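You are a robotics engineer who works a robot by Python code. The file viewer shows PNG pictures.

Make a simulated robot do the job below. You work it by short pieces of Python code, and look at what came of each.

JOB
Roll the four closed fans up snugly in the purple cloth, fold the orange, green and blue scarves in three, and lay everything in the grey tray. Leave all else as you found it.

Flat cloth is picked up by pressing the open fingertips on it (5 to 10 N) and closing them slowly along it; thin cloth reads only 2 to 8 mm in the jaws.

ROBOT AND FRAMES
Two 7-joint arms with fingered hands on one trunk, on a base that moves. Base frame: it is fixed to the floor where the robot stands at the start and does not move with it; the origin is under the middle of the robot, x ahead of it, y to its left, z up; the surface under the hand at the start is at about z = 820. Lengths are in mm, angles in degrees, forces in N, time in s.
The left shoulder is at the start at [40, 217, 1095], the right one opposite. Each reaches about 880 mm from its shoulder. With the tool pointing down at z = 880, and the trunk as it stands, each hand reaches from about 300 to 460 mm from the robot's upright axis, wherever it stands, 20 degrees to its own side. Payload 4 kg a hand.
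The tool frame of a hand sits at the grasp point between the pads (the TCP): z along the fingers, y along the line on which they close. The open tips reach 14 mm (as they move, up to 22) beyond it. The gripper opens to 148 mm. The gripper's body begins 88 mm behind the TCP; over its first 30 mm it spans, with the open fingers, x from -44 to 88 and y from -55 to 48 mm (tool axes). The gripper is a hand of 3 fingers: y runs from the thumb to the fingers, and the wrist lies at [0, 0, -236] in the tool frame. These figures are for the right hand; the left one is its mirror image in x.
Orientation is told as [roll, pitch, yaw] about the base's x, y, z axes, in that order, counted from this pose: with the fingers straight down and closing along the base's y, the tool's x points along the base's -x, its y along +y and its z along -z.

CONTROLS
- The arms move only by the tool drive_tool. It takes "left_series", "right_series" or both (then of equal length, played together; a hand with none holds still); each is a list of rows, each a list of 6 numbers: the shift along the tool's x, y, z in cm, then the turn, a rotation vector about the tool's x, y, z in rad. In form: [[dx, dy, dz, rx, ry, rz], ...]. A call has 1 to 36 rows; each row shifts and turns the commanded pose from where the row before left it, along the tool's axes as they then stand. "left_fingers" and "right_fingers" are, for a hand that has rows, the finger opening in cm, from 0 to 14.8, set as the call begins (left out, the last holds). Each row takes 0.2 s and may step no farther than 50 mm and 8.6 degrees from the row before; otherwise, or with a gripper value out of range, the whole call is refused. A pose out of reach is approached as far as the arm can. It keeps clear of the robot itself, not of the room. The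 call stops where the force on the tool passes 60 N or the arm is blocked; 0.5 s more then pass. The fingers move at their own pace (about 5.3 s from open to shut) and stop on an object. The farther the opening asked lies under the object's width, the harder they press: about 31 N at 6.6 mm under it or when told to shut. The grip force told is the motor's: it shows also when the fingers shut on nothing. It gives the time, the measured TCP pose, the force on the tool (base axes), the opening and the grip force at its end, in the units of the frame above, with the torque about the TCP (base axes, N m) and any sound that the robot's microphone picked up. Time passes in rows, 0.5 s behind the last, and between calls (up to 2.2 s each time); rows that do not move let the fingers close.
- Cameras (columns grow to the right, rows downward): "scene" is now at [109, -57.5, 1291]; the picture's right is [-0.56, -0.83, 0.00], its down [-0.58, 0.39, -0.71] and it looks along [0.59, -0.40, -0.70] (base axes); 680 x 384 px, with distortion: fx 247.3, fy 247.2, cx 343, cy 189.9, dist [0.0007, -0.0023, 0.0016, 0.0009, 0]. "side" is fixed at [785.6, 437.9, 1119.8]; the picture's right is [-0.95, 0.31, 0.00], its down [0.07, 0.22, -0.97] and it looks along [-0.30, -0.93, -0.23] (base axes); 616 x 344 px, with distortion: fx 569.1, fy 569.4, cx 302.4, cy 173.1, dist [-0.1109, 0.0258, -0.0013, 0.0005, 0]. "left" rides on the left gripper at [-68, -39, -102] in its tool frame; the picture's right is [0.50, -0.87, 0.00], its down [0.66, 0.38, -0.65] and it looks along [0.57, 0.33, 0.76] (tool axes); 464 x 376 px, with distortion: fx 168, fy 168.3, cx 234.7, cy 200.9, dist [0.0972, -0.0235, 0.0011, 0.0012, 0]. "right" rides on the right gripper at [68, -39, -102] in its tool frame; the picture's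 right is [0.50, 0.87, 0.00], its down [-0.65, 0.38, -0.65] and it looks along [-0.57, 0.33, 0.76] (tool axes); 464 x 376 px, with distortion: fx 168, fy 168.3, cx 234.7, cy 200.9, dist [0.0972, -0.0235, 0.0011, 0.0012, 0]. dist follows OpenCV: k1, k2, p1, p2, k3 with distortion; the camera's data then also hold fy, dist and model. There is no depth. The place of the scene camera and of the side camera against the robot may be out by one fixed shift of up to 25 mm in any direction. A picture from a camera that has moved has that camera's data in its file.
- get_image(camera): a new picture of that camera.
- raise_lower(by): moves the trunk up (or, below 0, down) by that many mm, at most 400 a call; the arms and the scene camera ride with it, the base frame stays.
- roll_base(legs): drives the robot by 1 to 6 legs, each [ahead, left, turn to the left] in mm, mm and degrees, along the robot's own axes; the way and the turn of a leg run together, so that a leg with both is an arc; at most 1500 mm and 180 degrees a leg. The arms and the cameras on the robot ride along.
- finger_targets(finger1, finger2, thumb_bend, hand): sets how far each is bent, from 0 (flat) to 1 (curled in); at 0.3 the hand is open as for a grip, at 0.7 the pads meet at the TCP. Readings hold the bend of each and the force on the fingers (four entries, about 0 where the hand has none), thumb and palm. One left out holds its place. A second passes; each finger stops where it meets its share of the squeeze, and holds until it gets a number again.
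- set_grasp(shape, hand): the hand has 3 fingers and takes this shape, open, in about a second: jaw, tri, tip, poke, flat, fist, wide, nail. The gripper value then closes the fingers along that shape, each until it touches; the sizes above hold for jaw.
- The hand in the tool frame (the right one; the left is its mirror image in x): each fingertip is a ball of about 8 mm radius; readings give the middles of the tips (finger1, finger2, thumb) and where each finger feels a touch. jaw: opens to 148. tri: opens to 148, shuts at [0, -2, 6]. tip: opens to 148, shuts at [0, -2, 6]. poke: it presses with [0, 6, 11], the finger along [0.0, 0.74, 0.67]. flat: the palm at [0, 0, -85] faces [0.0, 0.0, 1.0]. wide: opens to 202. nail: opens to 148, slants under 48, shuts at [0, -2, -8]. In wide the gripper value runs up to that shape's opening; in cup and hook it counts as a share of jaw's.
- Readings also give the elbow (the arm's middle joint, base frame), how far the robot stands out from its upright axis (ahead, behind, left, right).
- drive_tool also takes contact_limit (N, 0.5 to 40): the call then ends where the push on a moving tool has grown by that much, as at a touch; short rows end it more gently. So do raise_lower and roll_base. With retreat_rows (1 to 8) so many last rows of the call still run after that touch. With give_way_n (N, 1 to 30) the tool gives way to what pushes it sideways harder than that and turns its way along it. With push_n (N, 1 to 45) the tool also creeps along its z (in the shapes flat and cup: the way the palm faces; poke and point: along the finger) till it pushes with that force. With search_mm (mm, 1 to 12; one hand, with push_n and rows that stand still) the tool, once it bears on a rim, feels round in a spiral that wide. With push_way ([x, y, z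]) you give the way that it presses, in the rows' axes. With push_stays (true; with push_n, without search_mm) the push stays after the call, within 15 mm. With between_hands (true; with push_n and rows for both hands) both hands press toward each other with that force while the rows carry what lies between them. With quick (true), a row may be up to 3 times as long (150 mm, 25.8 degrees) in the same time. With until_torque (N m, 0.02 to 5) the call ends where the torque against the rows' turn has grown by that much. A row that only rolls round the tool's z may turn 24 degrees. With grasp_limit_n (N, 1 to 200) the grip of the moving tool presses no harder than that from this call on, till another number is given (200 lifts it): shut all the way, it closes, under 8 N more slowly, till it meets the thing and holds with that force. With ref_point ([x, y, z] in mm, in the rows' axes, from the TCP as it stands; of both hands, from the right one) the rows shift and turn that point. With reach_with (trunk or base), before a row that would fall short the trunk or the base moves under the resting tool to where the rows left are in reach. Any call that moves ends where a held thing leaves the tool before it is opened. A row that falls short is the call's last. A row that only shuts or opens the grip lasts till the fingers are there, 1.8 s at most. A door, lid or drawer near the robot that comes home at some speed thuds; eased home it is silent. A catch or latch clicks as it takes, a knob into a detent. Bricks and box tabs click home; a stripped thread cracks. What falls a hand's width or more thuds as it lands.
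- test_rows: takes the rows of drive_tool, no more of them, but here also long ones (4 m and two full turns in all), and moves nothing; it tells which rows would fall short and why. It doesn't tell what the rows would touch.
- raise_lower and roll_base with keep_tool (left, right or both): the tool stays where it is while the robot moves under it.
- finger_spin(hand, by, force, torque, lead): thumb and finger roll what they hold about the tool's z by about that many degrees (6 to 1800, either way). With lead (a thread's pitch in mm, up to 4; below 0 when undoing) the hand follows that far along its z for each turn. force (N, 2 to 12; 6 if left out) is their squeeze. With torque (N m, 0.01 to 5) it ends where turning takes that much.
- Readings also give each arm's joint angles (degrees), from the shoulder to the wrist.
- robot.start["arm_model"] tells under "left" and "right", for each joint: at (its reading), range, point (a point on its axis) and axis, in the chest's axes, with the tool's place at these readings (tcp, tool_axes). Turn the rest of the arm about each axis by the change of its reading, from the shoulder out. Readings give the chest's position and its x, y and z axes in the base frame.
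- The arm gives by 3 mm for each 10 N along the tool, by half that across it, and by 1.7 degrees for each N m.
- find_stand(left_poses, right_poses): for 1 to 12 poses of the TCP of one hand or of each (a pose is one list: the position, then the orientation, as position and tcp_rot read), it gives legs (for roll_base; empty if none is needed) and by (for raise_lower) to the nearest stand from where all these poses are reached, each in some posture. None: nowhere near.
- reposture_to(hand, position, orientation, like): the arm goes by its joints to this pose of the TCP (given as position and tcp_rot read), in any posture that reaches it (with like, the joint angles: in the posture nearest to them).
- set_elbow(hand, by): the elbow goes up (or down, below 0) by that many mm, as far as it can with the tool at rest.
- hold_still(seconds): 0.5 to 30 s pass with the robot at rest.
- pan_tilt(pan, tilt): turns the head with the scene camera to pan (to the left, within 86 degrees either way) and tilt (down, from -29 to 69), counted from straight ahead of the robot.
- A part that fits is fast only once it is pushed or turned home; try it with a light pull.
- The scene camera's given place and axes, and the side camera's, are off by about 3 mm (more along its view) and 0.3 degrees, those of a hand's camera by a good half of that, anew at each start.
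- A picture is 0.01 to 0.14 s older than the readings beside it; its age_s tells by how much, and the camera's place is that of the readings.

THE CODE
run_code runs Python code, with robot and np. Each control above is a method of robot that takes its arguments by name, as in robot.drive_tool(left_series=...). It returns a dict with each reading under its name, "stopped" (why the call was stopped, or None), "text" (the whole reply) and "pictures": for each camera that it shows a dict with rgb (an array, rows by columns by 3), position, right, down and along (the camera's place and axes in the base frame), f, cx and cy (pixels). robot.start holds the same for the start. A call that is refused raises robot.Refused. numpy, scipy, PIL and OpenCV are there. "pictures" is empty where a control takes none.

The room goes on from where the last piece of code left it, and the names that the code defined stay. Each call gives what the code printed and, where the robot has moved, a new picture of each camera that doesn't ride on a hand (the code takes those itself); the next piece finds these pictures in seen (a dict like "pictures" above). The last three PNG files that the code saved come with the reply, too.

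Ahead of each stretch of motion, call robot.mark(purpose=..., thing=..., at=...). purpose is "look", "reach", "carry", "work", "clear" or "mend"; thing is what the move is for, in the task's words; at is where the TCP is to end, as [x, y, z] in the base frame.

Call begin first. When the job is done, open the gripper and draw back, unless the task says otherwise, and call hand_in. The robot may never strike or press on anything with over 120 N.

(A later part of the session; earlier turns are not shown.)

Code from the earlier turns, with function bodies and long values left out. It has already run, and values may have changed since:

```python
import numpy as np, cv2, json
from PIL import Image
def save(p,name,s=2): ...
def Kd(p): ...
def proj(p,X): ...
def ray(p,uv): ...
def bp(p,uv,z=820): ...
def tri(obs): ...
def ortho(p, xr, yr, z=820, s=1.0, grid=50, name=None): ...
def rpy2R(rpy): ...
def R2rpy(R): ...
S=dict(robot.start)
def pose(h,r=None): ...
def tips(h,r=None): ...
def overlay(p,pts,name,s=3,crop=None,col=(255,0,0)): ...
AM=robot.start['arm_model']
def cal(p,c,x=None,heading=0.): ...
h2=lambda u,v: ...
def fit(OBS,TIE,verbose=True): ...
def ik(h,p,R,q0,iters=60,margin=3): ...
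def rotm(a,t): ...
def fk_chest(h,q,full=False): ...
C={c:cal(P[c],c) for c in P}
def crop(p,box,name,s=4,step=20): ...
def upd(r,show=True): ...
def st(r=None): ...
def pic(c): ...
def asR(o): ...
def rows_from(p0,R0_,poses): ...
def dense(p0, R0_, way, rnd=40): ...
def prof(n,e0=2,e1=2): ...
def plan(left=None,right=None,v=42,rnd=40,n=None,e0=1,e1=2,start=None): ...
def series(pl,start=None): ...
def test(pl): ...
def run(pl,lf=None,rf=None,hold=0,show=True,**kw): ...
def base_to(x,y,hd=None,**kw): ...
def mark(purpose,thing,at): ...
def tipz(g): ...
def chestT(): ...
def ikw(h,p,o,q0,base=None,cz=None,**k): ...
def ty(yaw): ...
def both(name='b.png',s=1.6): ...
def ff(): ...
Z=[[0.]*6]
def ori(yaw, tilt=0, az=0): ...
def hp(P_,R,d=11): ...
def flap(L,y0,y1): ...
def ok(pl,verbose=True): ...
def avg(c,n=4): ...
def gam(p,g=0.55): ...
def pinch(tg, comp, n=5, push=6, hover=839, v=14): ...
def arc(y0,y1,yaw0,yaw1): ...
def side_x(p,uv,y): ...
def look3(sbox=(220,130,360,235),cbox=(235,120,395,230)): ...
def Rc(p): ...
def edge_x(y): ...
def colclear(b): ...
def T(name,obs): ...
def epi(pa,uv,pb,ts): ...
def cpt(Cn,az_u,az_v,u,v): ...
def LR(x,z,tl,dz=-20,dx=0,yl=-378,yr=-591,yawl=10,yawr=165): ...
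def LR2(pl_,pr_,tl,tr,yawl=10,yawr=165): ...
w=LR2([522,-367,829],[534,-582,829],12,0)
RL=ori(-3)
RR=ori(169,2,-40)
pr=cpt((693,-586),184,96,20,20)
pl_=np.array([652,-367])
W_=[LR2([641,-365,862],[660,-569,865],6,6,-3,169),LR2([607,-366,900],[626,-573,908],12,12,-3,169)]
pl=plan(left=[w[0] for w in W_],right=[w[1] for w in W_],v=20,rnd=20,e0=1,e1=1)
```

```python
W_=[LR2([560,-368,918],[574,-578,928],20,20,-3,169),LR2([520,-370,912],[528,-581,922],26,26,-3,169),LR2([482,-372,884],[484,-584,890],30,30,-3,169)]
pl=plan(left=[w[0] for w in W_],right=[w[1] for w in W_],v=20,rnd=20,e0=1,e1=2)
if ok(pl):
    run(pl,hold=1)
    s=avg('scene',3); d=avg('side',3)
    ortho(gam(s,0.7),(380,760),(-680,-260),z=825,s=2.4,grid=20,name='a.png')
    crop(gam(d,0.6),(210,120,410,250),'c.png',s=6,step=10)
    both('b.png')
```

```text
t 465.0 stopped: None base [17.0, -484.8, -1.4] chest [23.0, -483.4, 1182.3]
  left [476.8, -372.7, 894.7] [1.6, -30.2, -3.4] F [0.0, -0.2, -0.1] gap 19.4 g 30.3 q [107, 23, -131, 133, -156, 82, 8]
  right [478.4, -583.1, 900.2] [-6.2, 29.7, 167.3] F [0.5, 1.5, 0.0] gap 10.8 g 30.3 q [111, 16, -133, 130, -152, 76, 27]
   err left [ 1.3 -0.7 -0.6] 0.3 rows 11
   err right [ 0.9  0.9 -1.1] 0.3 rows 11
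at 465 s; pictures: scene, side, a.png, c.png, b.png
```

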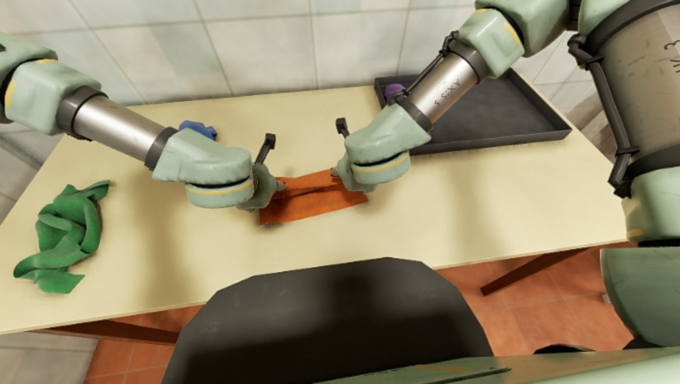

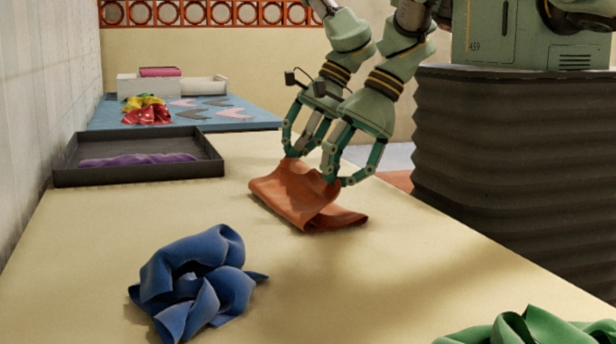

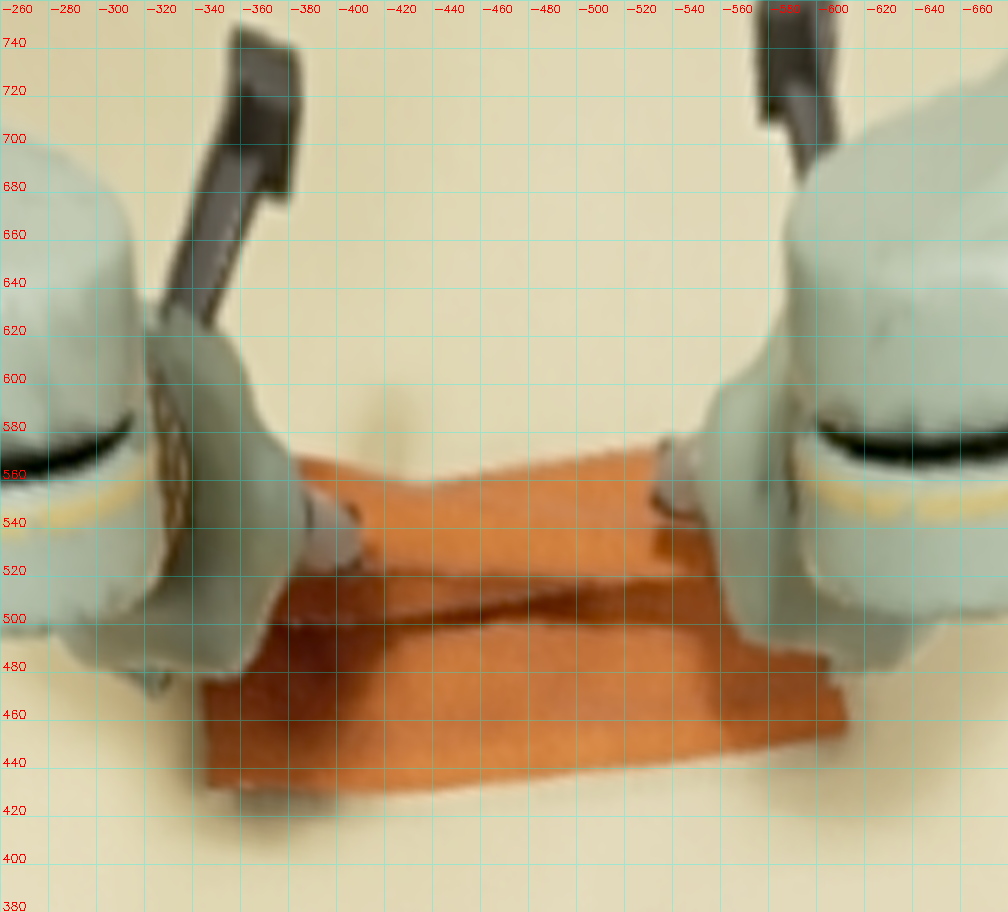

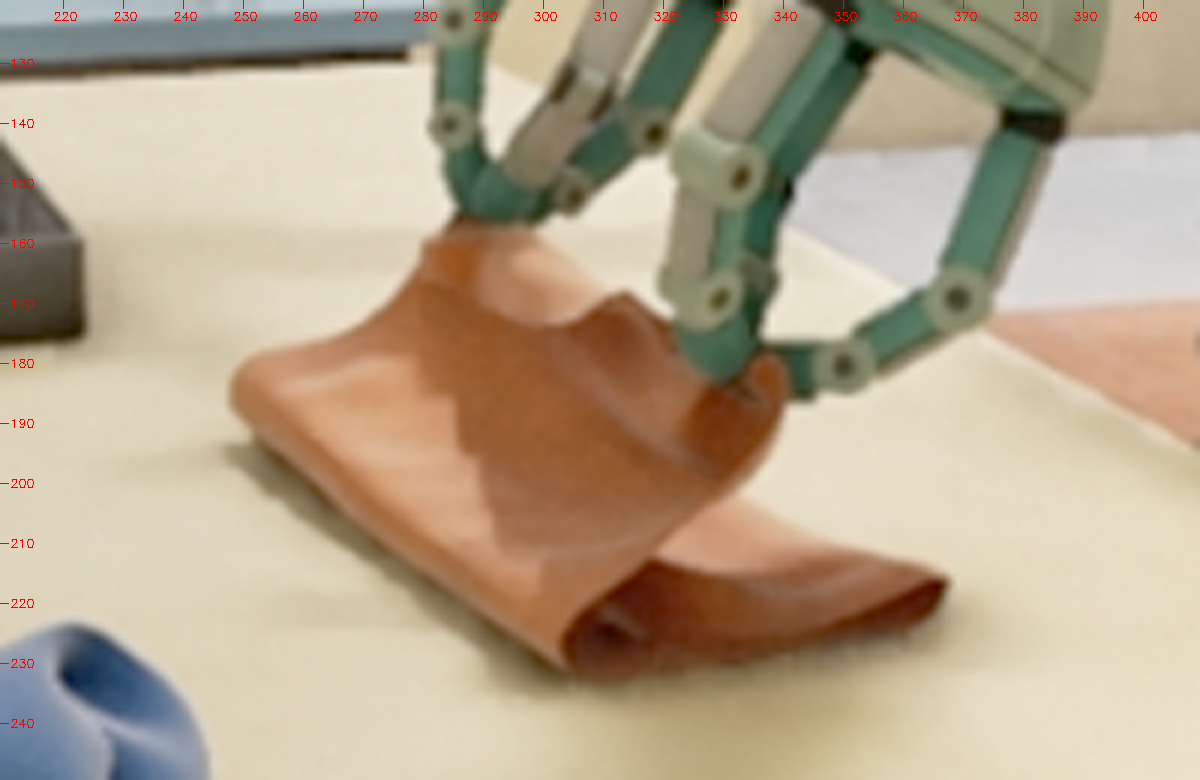

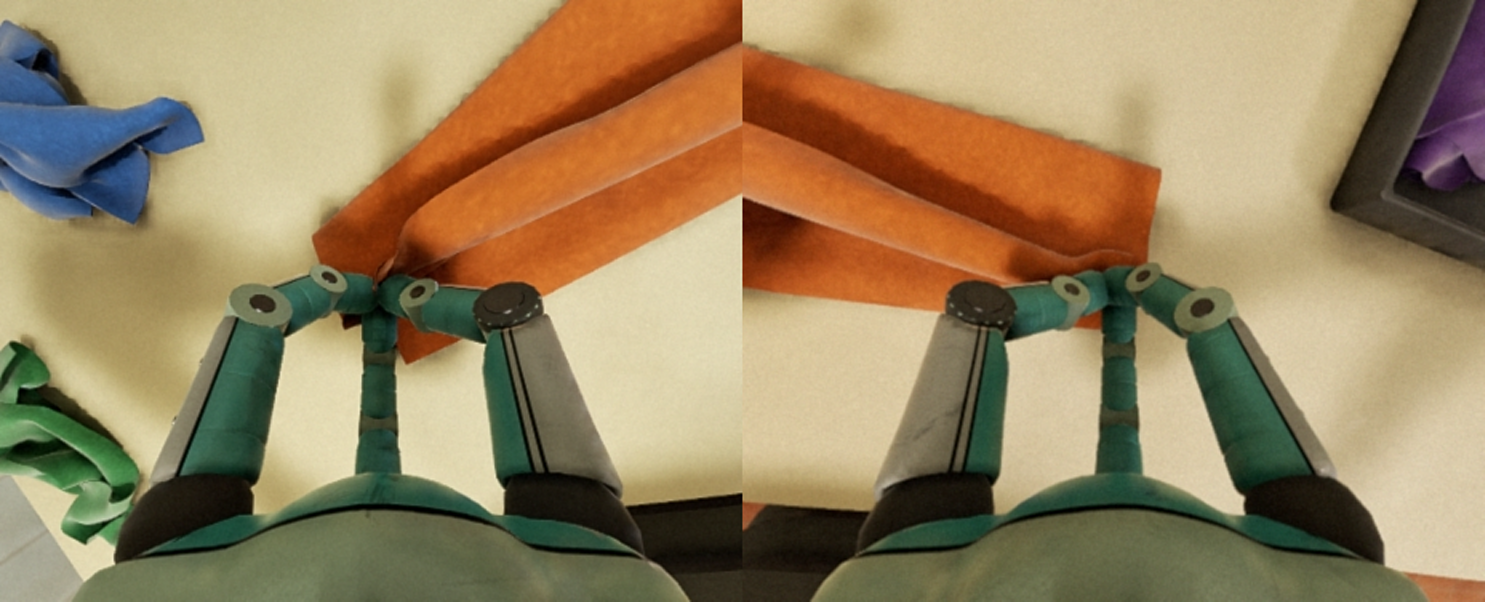

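```python
print(side_x(d,[(367.5,216),(303,227),(308,233),(320,213),(333,200),(340.5,183)],-341).round())
print(side_x(d,[(248,185),(262,178),(272,173),(280,165),(286,155)],-597).round())
l=C['left'];r=C['right']
a=ortho(gam(l,0.7),(400,600),(-520,-320),z=832,s=3.5,grid=20)
b=ortho(gam(r,0.7),(400,600),(-660,-460),z=832,s=3.5,grid=20)
Image.fromarray(np.hstack([a,b])).save('b.png')
```

```text
[[ 429. -341.  837.]
 [ 536. -341.  830.]
 [ 527. -341.  819.]
 [ 508. -341.  849.]
 [ 488. -341.  868.]
 [ 476. -341.  894.]]
[[ 563. -597.  834.]
 [ 535. -597.  846.]
 [ 515. -597.  854.]
 [ 499. -597.  869.]
 [ 487. -597.  888.]]
at 465 s; pictures: b.png
```

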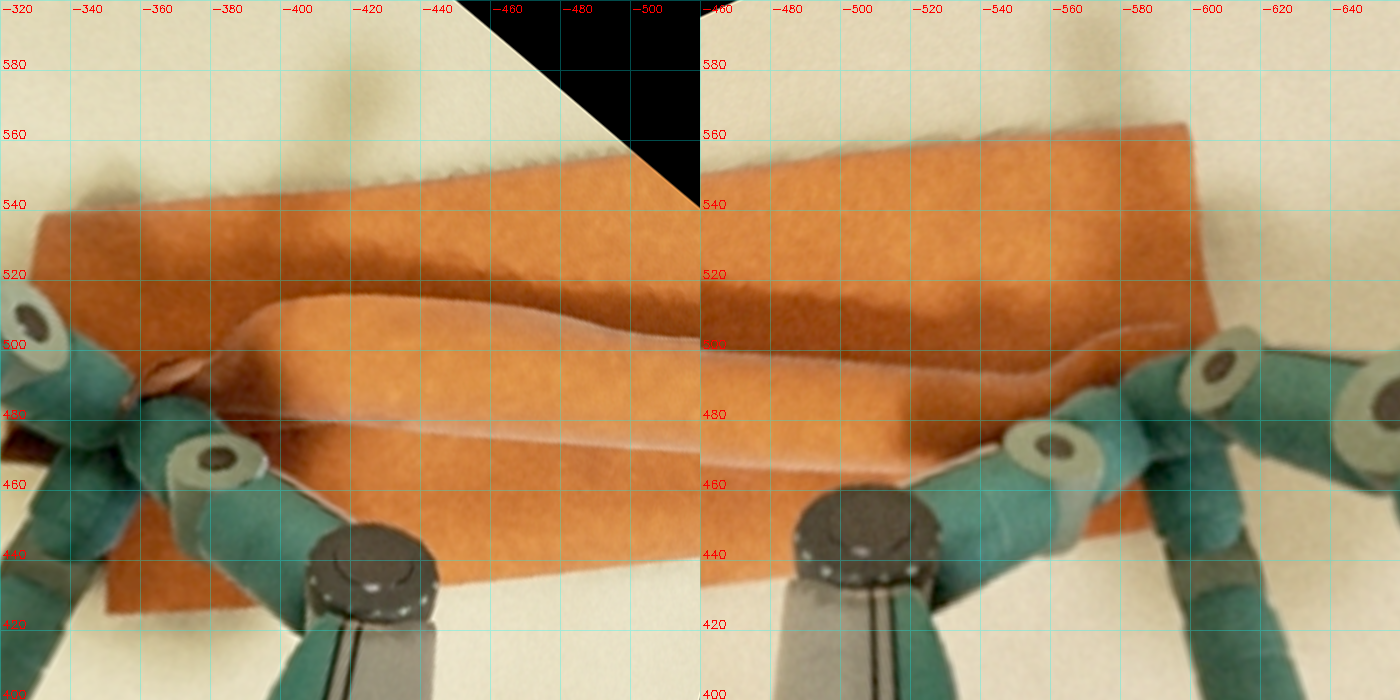

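```python
def LR3(pl_,pr_,tl,azl=-32,azr=32,yawl=-3,yawr=169):
    return hp(pl_,ori(yawl,tl,azl),13),hp(pr_,ori(yawr,tl,azr),13)
W_=[LR3([530,-370,905],[550,-579,918],45,-22,22),LR3([550,-368,908],[576,-577,921],55),LR3([505,-372,898],[524,-581,909],60)]
pl=plan(left=[w[0] for w in W_],right=[w[1] for w in W_],v=24,rnd=12,e0=1,e1=2)
if ok(pl):
    run(pl,hold=1)
    s=avg('scene',3); d=avg('side',3)
    crop(gam(d,0.6),(210,120,410,250),'c.png',s=6,step=10)
    both('a.png')
    l=C['left'];r=C['right']
    a=ortho(gam(l,0.7),(400,620),(-520,-320),z=832,s=3.5,grid=20)
    b=ortho(gam(r,0.7),(400,620),(-660,-460),z=832,s=3.5,grid=20)
    Image.fromarray(np.hstack([a,b])).save('b.png')
```

```text
left hand would fall short: row 3, 4, 5, 6, 7, 8, 9, 10, 11, 12 (row 3: joint 5 at its end (1 is at the shoulder); short by 7.0 mm and 3.0 degrees; another posture of the arm reaches the last pose; with reach_with the robot looks for a place from which the rows are in reach)
right hand would fall short: row 4, 5, 6, 7, 8, 9, 10, 11, 12 (row 4: joint 5 at its end (1 is at the shoulder); short by 6.0 mm and 2.0 degrees; another posture of the arm reaches the last pose; with reach_with the robot looks for a place from which the rows are in reach)
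left fingertips at the last pose, as now bent (base frame): [[501.0, -362.0, 908.0], [492.0, -366.0, 898.0], [494.0, -375.0, 908.0]]
right fingertips at the last pose, as now bent (base frame): [[520.0, -583.0, 920.0], [516.0, -586.0, 909.0], [515.0, -576.0, 923.0]]
at 465 s; pictures: scene, side
```

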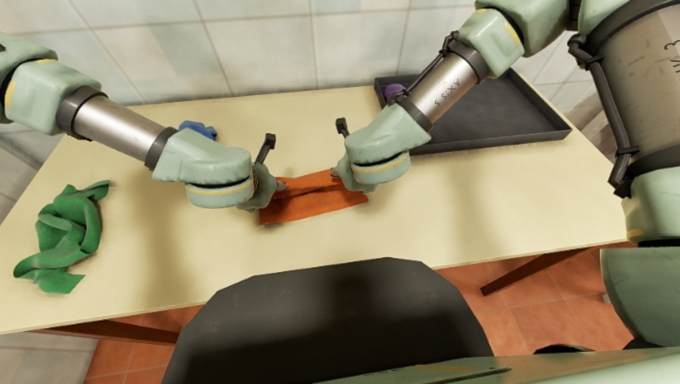

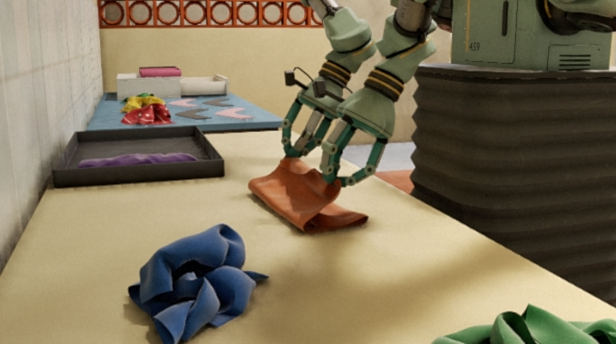

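```python
for tl,az in [(35,0),(40,0),(40,20),(45,30),(50,40),(55,45),(55,55),(60,50),(60,60)]:
    W_=[LR3([530,-370,905],[550,-579,918],(30+tl)/2,-az*.6,az*.6),LR3([550,-368,908],[576,-577,921],tl,-az,az),LR3([505,-372,898],[524,-581,909],tl,-az,az)]
    pl=plan(left=[w[0] for w in W_],right=[w[1] for w in W_],v=24,rnd=12,e0=1,e1=2)
    print(tl,az,ok(pl,False), round(np.degrees(np.arctan2(np.sin(np.radians(tl))*np.cos(np.radians(az)),np.cos(np.radians(tl))))))
print(AM['left']['range'])
q0=S['left_joint angles']
for bx in (17,-60,-140):
  for cz in (1183,1100):
    for tl,az in [(45,0),(60,0),(60,-25)]:
        p,R=hp([505,-372,898],ori(-3,tl,az),13)
        q,e=ikw('left',p,R,q0,base=(bx,-485,-1.4),cz=cz); print(bx,cz,tl,az,q.round(),round(e,3))
```

```text
35 0 True 35
40 0 False 40
40 20 False 38
45 30 False 41
50 40 False 42
55 45 False 45
55 55 True 39
60 50 False 48
60 60 True 41
[[-66.0, 170.0], [-23.0, 147.0], [-147.0, 147.0], [2.0, 144.0], [-164.0, 164.0], [-164.0, 164.0], [-172.0, 172.0]]
17 1183 45 0 [ 117.    8. -144.  132. -161.   78.   28.] 0.113
17 1183 60 0 [ 117.   -7. -144.  132. -161.   94.   37.] 0.284
17 1183 60 -25 [  -4.   26.   -5.  136. -161.   79.  -87.] 0.305
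17 1100 45 0 [ 127.   13. -143.  140. -161.   77.   28.] 0.007
17 1100 60 0 [ 130.   -4. -144.  141. -161.   89.   41.] 0.182
17 1100 60 -25 [  38.   57.  -41.  141. -161.   79.  -43.] 0.212
-60 1183 45 0 [ 113.   14. -144.  119. -161.   68.   21.] 0.05
-60 1183 60 0 [ 114.    5. -144.  117. -161.   79.   24.] 0.254
-60 1183 60 -25 [  19.   41.  -27.  121. -161.   66.  -65.] 0.223
-60 1100 45 0 [ 115.   25. -129.  125. -157.   79.    2.] 0.0
-60 1100 60 0 [ 125.    8. -144.  125. -161.   78.   25.] 0.159
-60 1100 60 -25 [  58.   53.  -62.  127. -161.   70.  -37.] 0.139
-140 1183 45 0 [ 102.   22. -130.  104. -160.   67.   -1.] 0.0
-140 1183 60 0 [ 109.    9. -144.  102. -161.   66.   18.] 0.19
-140 1183 60 -25 [  36.   39.  -41.  105. -161.   60.  -59.] 0.18
-140 1100 45 0 [ 112.   24. -128.  107. -148.   67.   -7.] 0.0
-140 1100 60 0 [ 119.   12. -144.  110. -161.   66.   19.] 0.106
-140 1100 60 -25 [  77.   48.  -86.  111. -161.   54.  -23.] 0.073
at 465 s; pictures: scene, side
```

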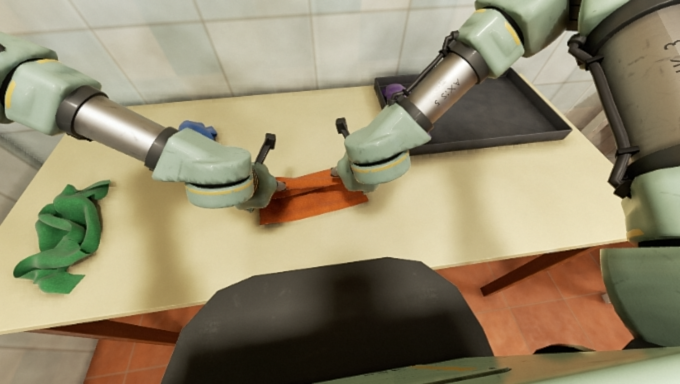

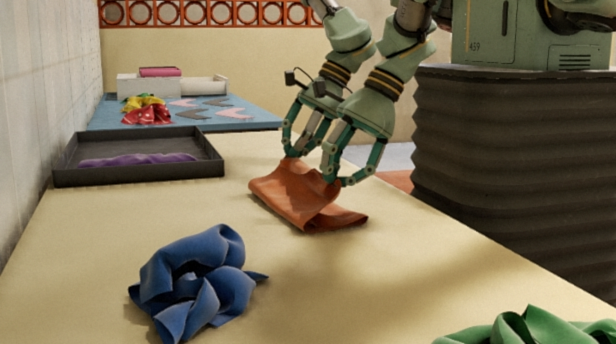

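```python
W_=[LR2([535,-370,900],[555,-579,912],33,33,-3,169),LR2([560,-368,896],[585,-577,908],35,35,-3,169),LR2([520,-371,888],[540,-580,898],35,35,-3,169),LR2([484,-373,856],[500,-583,858],32,32,-3,169)]
pl=plan(left=[w[0] for w in W_],right=[w[1] for w in W_],v=18,rnd=12,e0=1,e1=2)
if ok(pl):
    run(pl,hold=1)
    s=avg('scene',3); d=avg('side',3)
    crop(gam(d,0.6),(210,140,410,250),'c.png',s=6,step=10)
    both('a.png')
    l=C['left'];r=C['right']
    a=ortho(gam(l,0.7),(400,620),(-520,-320),z=832,s=3.5,grid=20)
    b=ortho(gam(r,0.7),(400,620),(-660,-460),z=832,s=3.5,grid=20)
    Image.fromarray(np.hstack([a,b])).save('b.png')
```

```text
t 468.1 stopped: None base [17.0, -484.9, -1.4] chest [23.0, -483.3, 1182.0]
  left [476.9, -372.8, 866.8] [2.2, -32.1, -3.7] F [0.1, 0.0, 0.1] gap 19.4 g 29.9 q [102, 22, -133, 132, -164, 85, 10]
  right [493.2, -582.4, 869.2] [-7.1, 31.5, 166.8] F [0.6, 1.7, 0.1] gap 10.8 g 30.1 q [106, 15, -135, 127, -159, 76, 28]
   err left [-0.2  0.2 -0.2] 0.3 rows 14
   err right [0.1 0.6 0.2] 0.3 rows 14
at 468 s; pictures: scene, side, c.png, a.png, b.png
```

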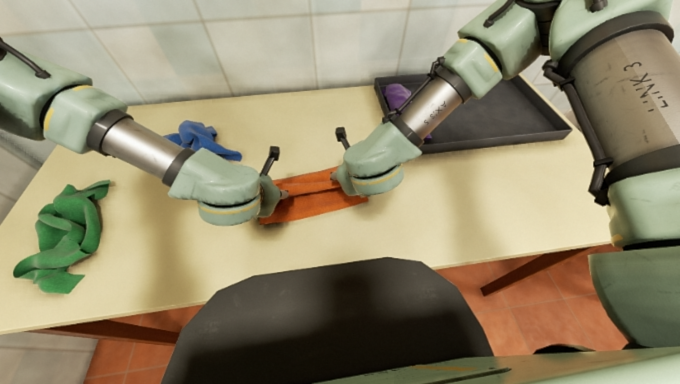

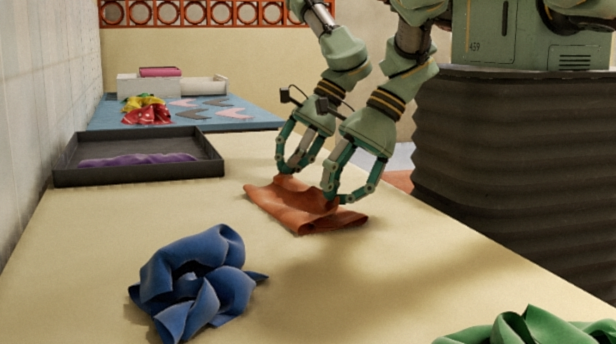

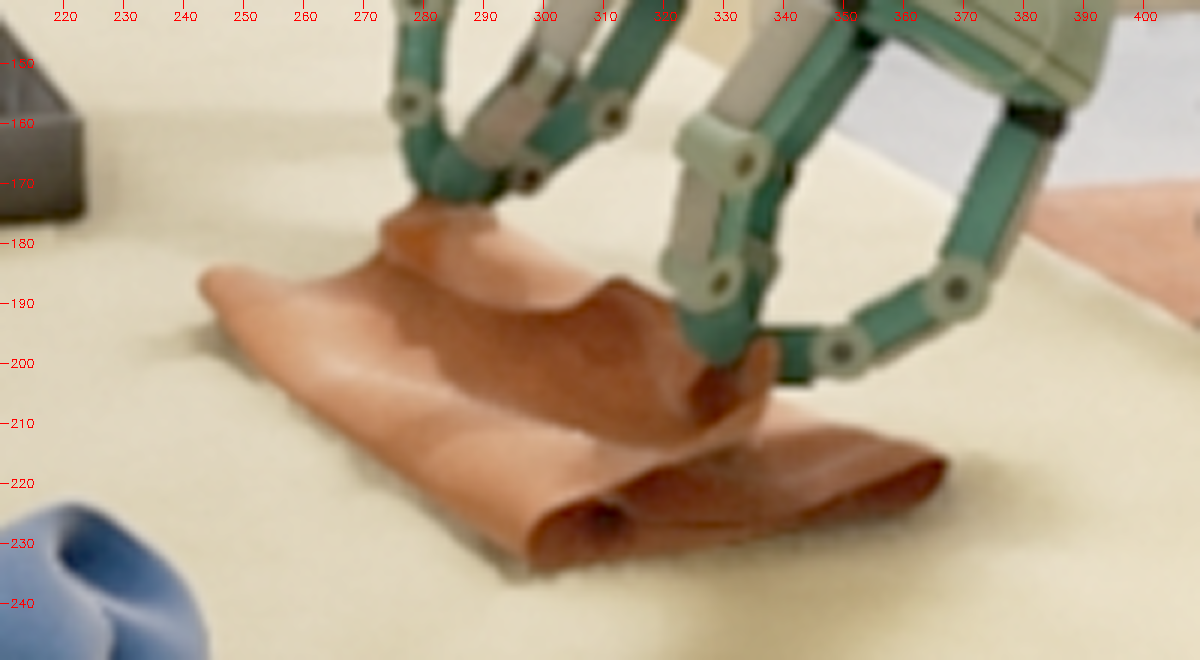

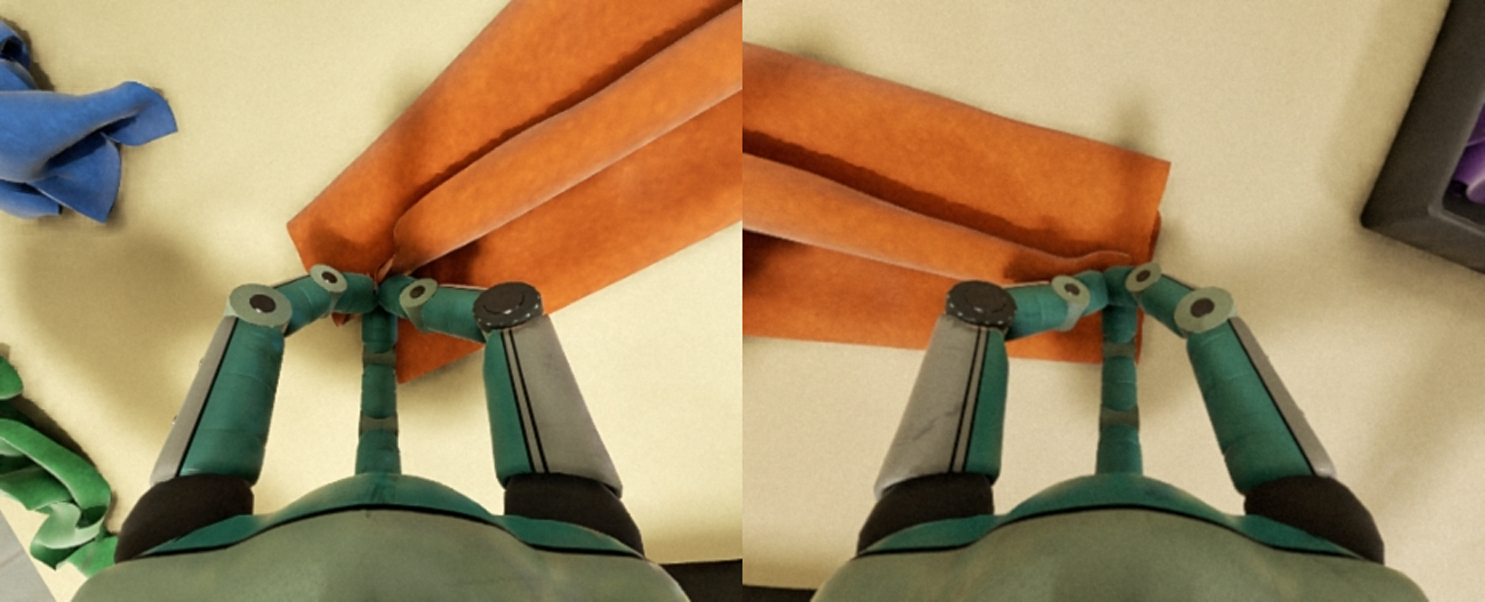

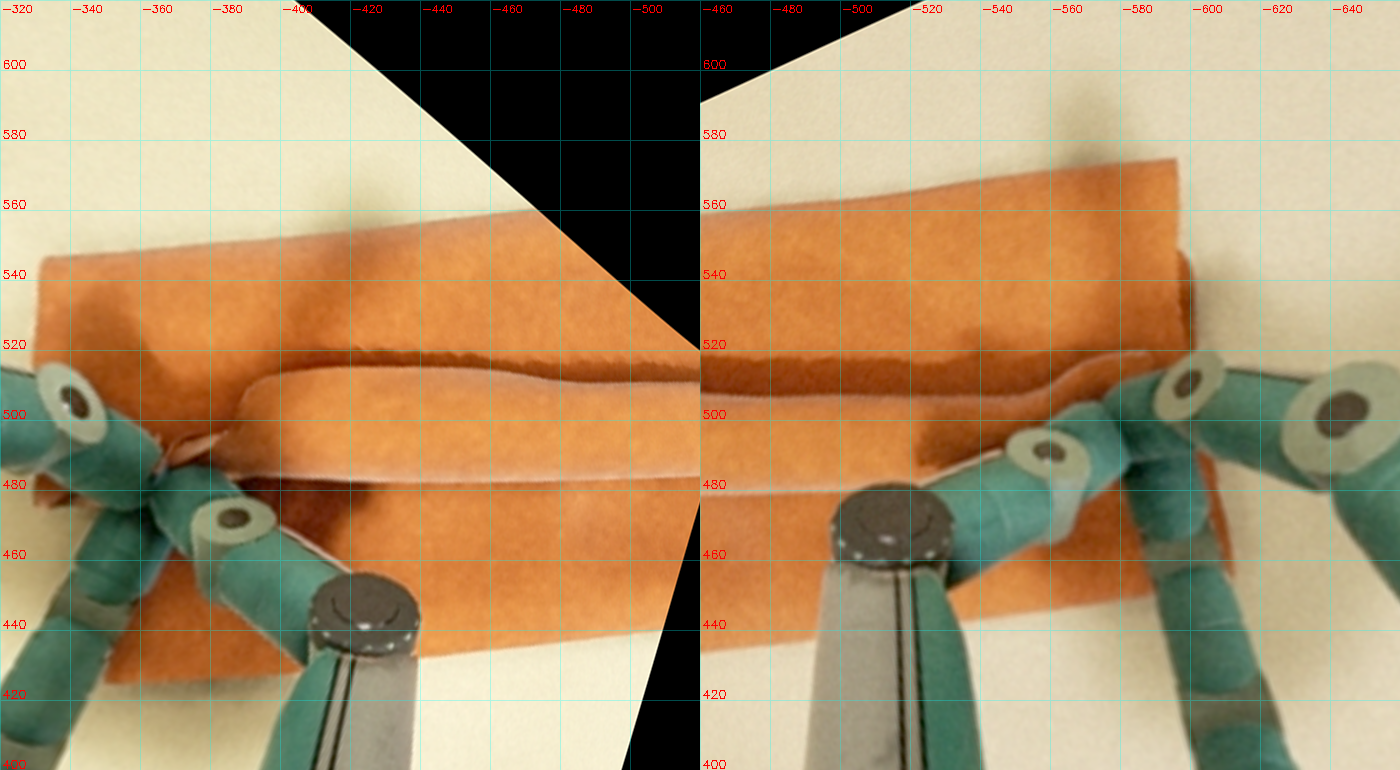

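```python
mark('clear','orange scarf',[480,-478,890])
upd(robot.drive_tool(left_series=Z*2,right_series=Z*2,left_fingers=4.0,right_fingers=4.0),show=False)
pl=plan(left=[([490,-372,895],ori(-3,5,0))],right=[([505,-583,895],ori(169,5,0))],v=30)
if ok(pl):
    run(pl)
    s=avg('scene',3); d=avg('side',3)
    crop(gam(d,0.6),(210,160,410,250),'c.png',s=7,step=10)
    both('a.png')
    l=C['left'];r=C['right']
    a=ortho(gam(l,0.7),(390,610),(-520,-320),z=832,s=3.5,grid=20)
    b=ortho(gam(r,0.7),(390,610),(-660,-460),z=832,s=3.5,grid=20)
    Image.fromarray(np.hstack([a,b])).save('b.png')
```

```text
t 471.4 stopped: None base [17.0, -484.8, -1.4] chest [23.4, -483.5, 1182.6]
  left [490.1, -372.4, 895.2] [0.2, -4.8, -2.9] F [0.4, 0.2, -0.2] gap 41.0 g 0.0 q [108, 25, -125, 111, -108, 68, -28]
  right [504.6, -582.3, 895.4] [-1.0, 4.6, 169.1] F [0.1, -0.1, -0.3] gap 40.5 g 0.1 q [108, 19, -126, 105, -102, 66, -18]
   err left [ 0.1 -0.4  0.2] 0.2 rows 7
   err right [-0.4  0.7  0.4] 0.3 rows 7
at 471 s; pictures: scene, side, c.png, a.png, b.png
```

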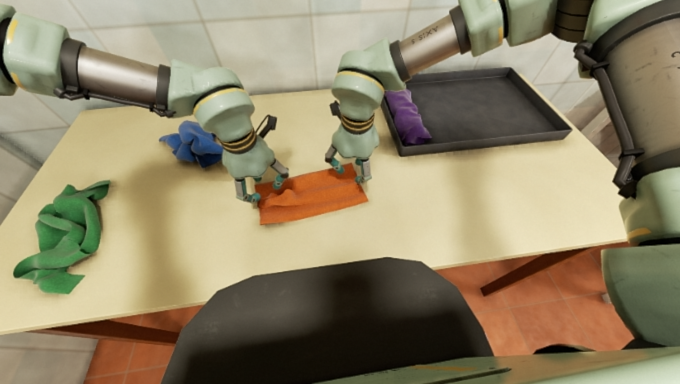

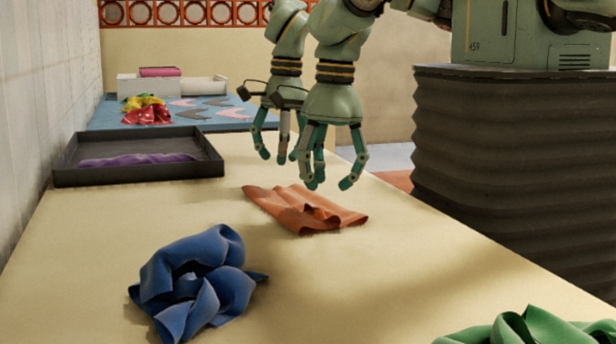

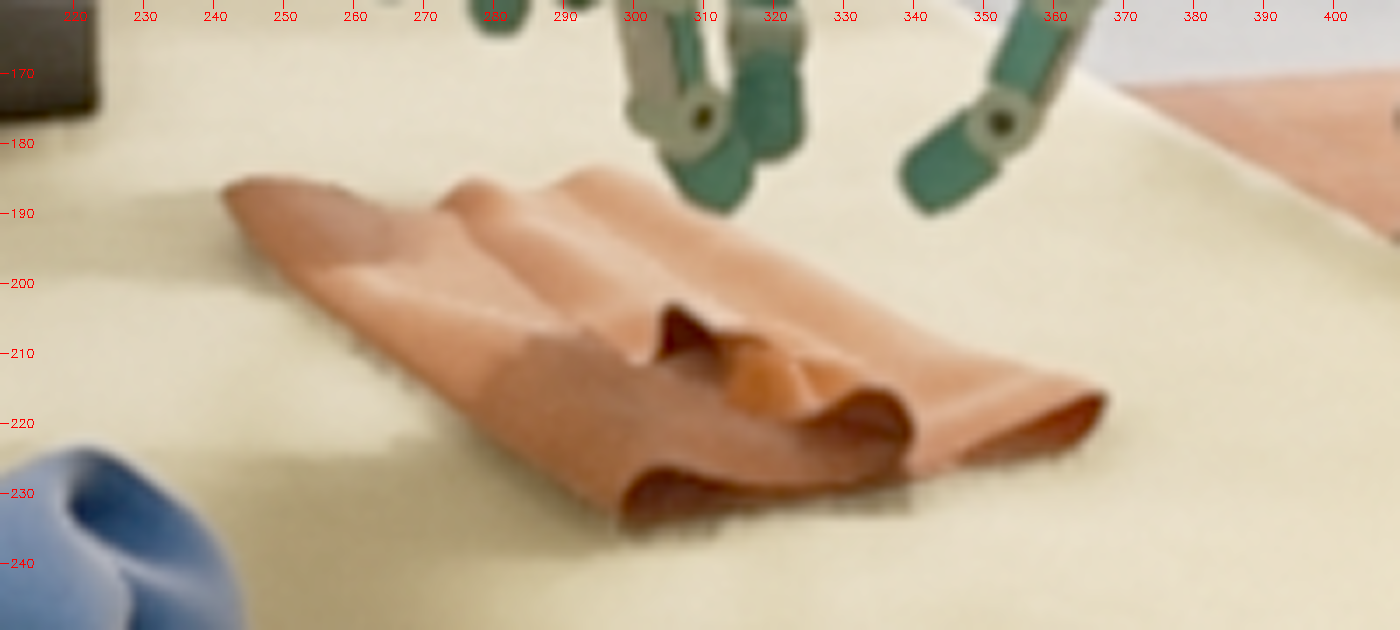

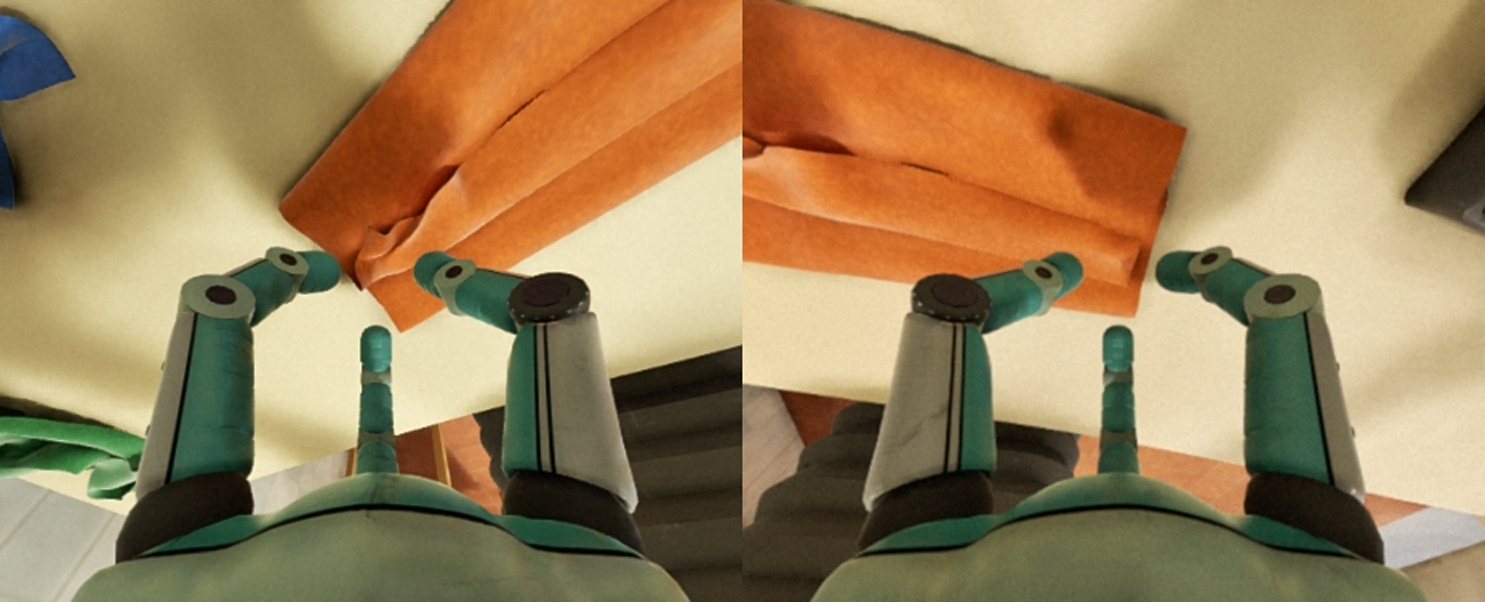

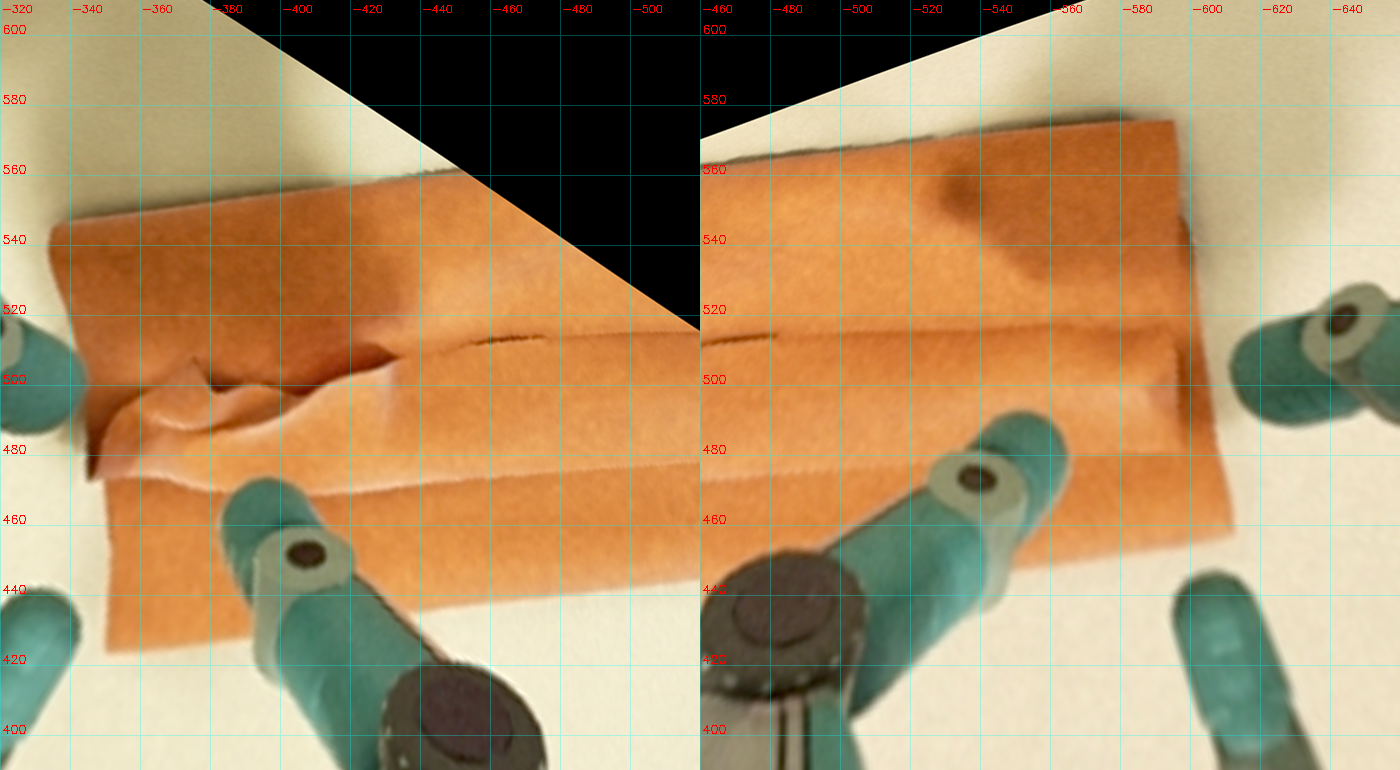

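```python
mark('work','orange scarf',[493,-458,838])
R37=ori(37)
pl=plan(left=[([520,-452,868],R37),([520,-455,843],R37)],right=[([520,-615,925],ori(169))],v=36,rnd=12,e1=3)
if ok(pl):
    run(pl,lf=20,show=False)
    upd(robot.drive_tool(left_series=Z*4,push_n=4))
    print(tips('left'))
    p0=pose('left')[0]
    pl=plan(left=[(p0+[-27.5,-3.4,0],R37)],n=19,e0=0,e1=0)
    run(pl,lf=130,push_n=4)
    print(tips('left'))
    s=avg('scene',3); d=avg('side',3); l=avg('left',2); r=avg('right',2)
    crop(gam(d,0.6),(210,160,410,250),'c.png',s=7,step=10)
    both('a.png')
    ortho(gam(s,0.7),(380,640),(-680,-280),z=828,s=3,grid=20,name='b.png')
```

```text
t 475.4 stopped: None base [17.0, -484.8, -1.4] chest [23.6, -484.2, 1182.6]
  left [520.3, -455.4, 837.8] [0.1, 0.2, 37.2] F [0.1, 0.6, 1.4] gap 18.2 g 0.0 q [96, 12, -120, 90, -104, 73, 3]
  right [520.5, -616.2, 924.7] [0.1, 0.3, 168.9] F [0.2, 0.1, -0.4] gap 40.5 g 0.0 q [111, 23, -126, 99, -94, 72, -34]
[[ 526.36280305 -439.10908938  831.66496533]
 [ 502.49123678 -458.10696676  831.57021   ]
 [ 531.09805635 -469.66246723  831.46880679]]
t 479.8 stopped: None base [17.0, -484.8, -1.4] chest [23.4, -484.2, 1182.6]
  left [493.1, -459.1, 836.4] [-0.4, -0.3, 37.1] F [1.8, 0.3, 3.7] gap 59.2 g 0.2 q [96, 13, -120, 97, -108, 72, 10]
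  right [520.1, -616.2, 925.0] [0.1, 0.3, 168.9] F [0.1, -0.1, -0.1] gap 40.5 g 0.0 q [111, 23, -126, 99, -94, 72, -34]
   err left [ 0.3 -0.3 -1.4] 0.5 rows 19
[[ 508.17613161 -424.93479611  830.14387511]
 [ 455.40162895 -463.58357938  830.99441622]
 [ 515.75037586 -489.16427398  830.56220046]]
at 480 s; pictures: scene, side, c.png, a.png, b.png
```

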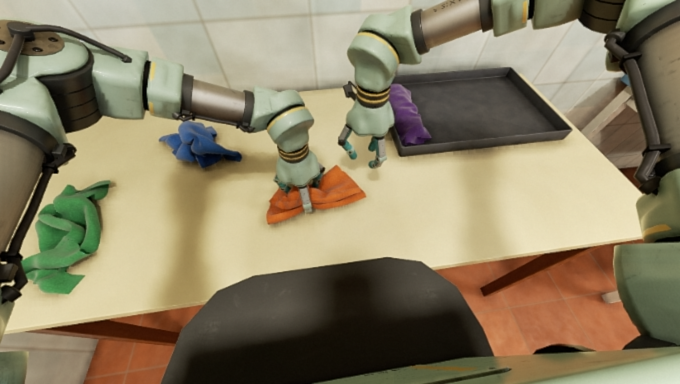

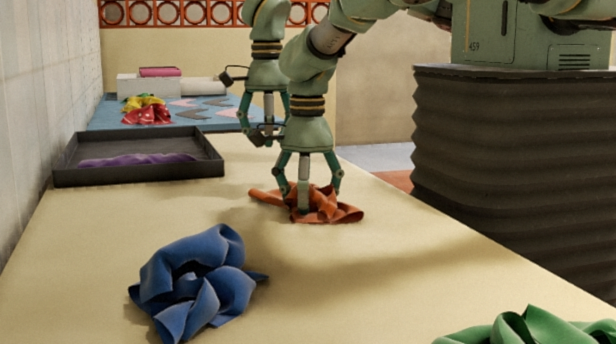

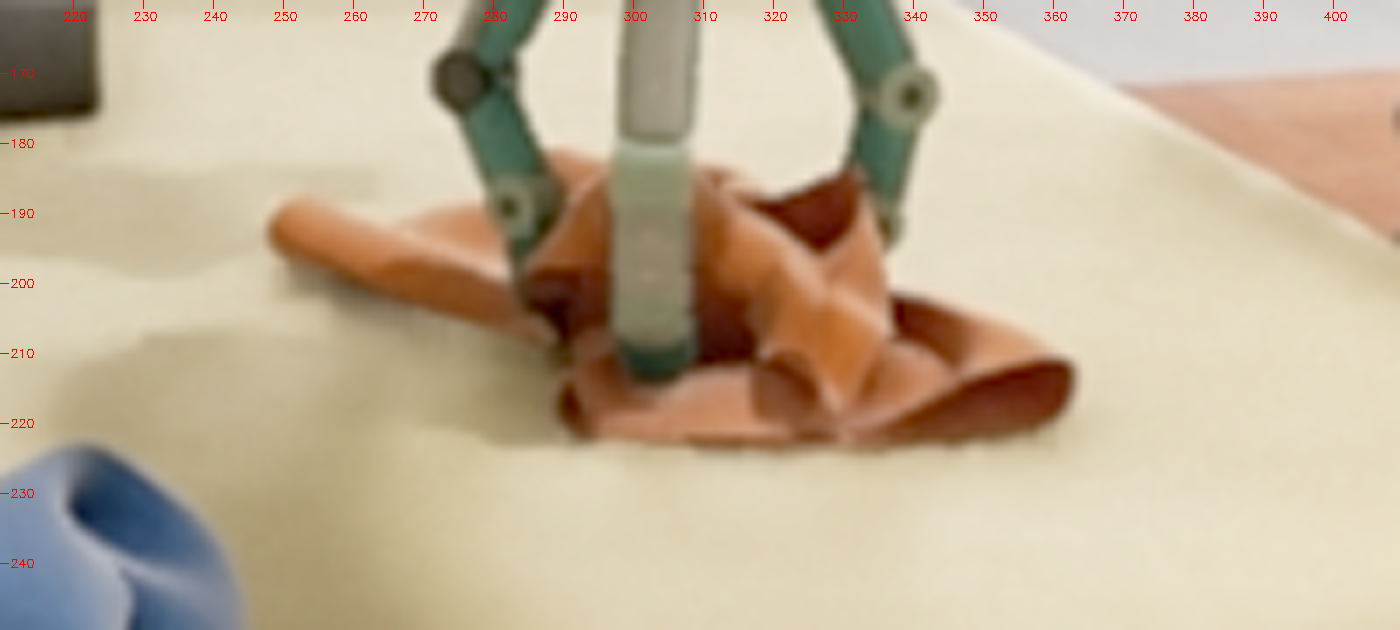

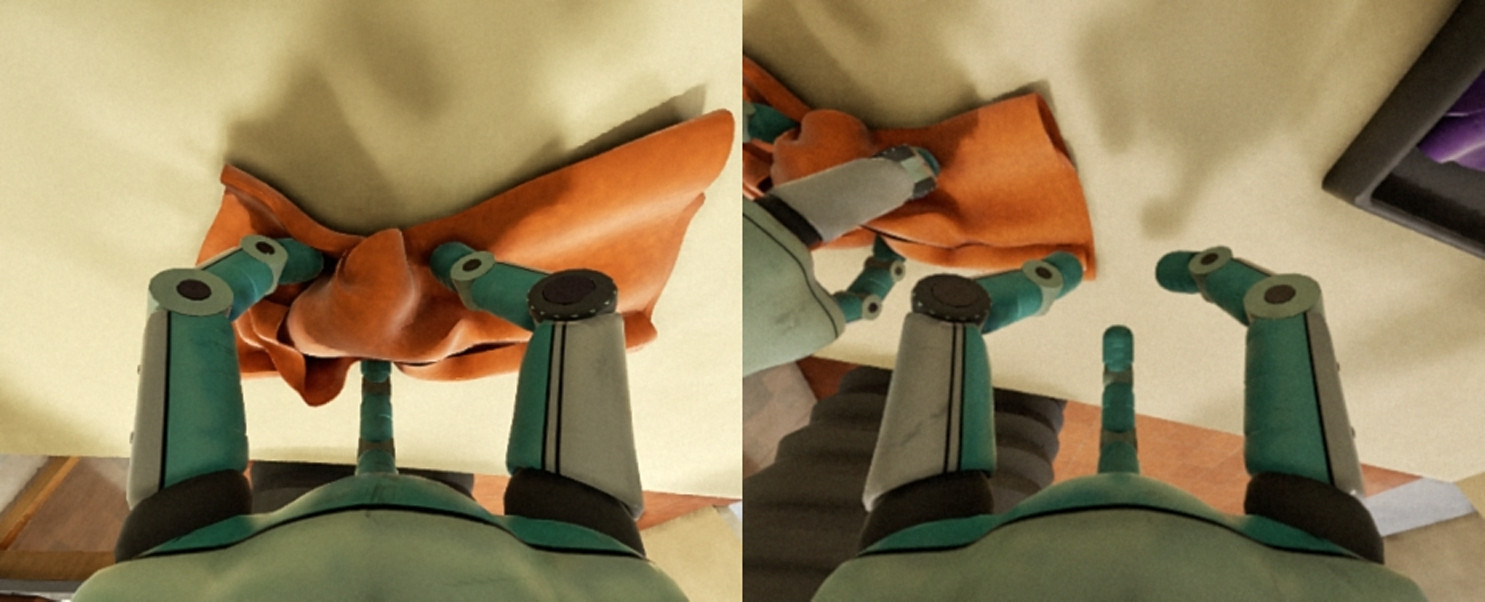

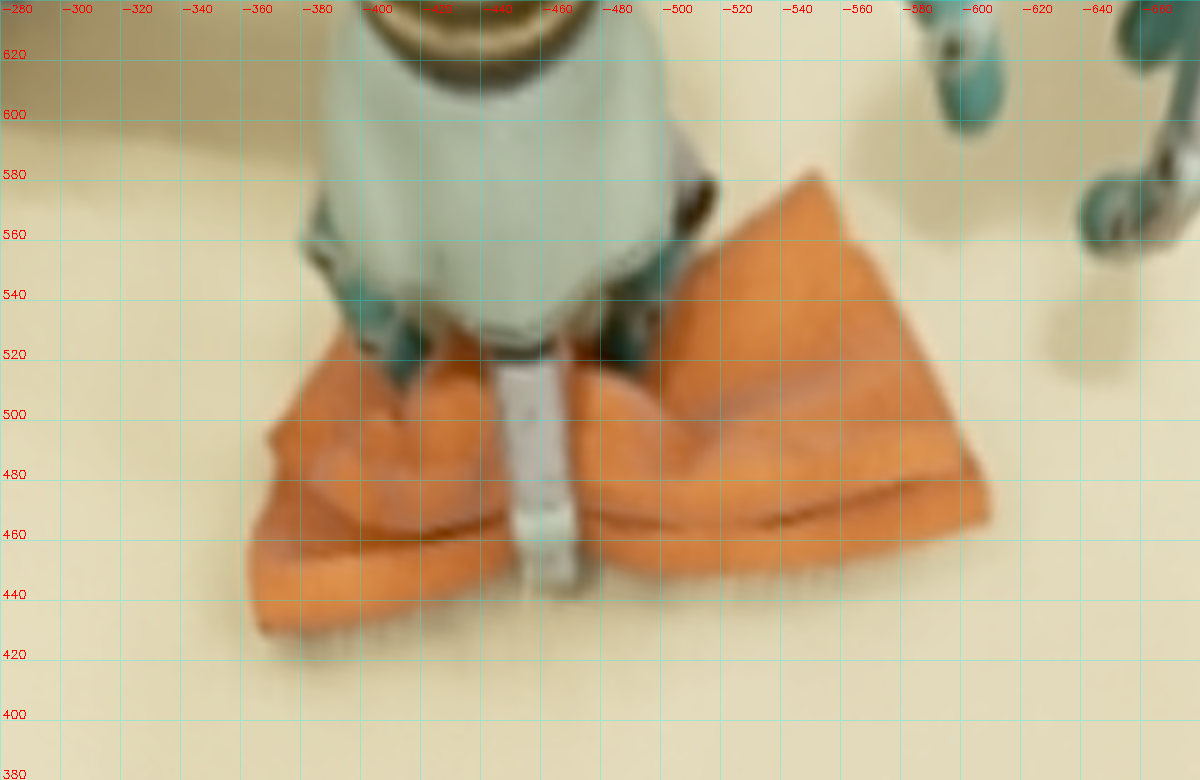

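```python
mark('mend','orange scarf',[500,-459,905])
p0=pose('left')[0]
rows=Z*4+[[0,0,-0.8,0,0,0],[0,0,-2.0,0,0,0],[0,0,-2.5,0,0,0],[0,0,-2.0,0,0,0],[0,0,-0.8,0,0,0]]
upd(robot.drive_tool(left_series=rows,left_fingers=13.5))
s=avg('scene',3); d=avg('side',3); l=avg('left',2); r=avg('right',2)
crop(gam(d,0.6),(210,160,410,250),'c.png',s=7,step=10)
both('a.png')
ortho(gam(s,0.7),(380,640),(-680,-280),z=828,s=3,grid=20,name='b.png');
```

```text
t 482.9 stopped: None base [17.0, -484.9, -1.4] chest [23.4, -484.1, 1182.6]
  left [491.3, -459.3, 915.5] [-0.1, -0.1, 36.7] F [-0.5, 0.3, -0.3] gap 133.0 g 0.0 q [104, 15, -116, 100, -102, 78, 6]
  right [520.1, -616.2, 925.0] [0.1, 0.3, 168.9] F [0.3, -0.2, -0.1] gap 40.5 g 0.0 q [111, 23, -126, 99, -94, 72, -34]
at 483 s; pictures: scene, side, c.png, a.png, b.png
```

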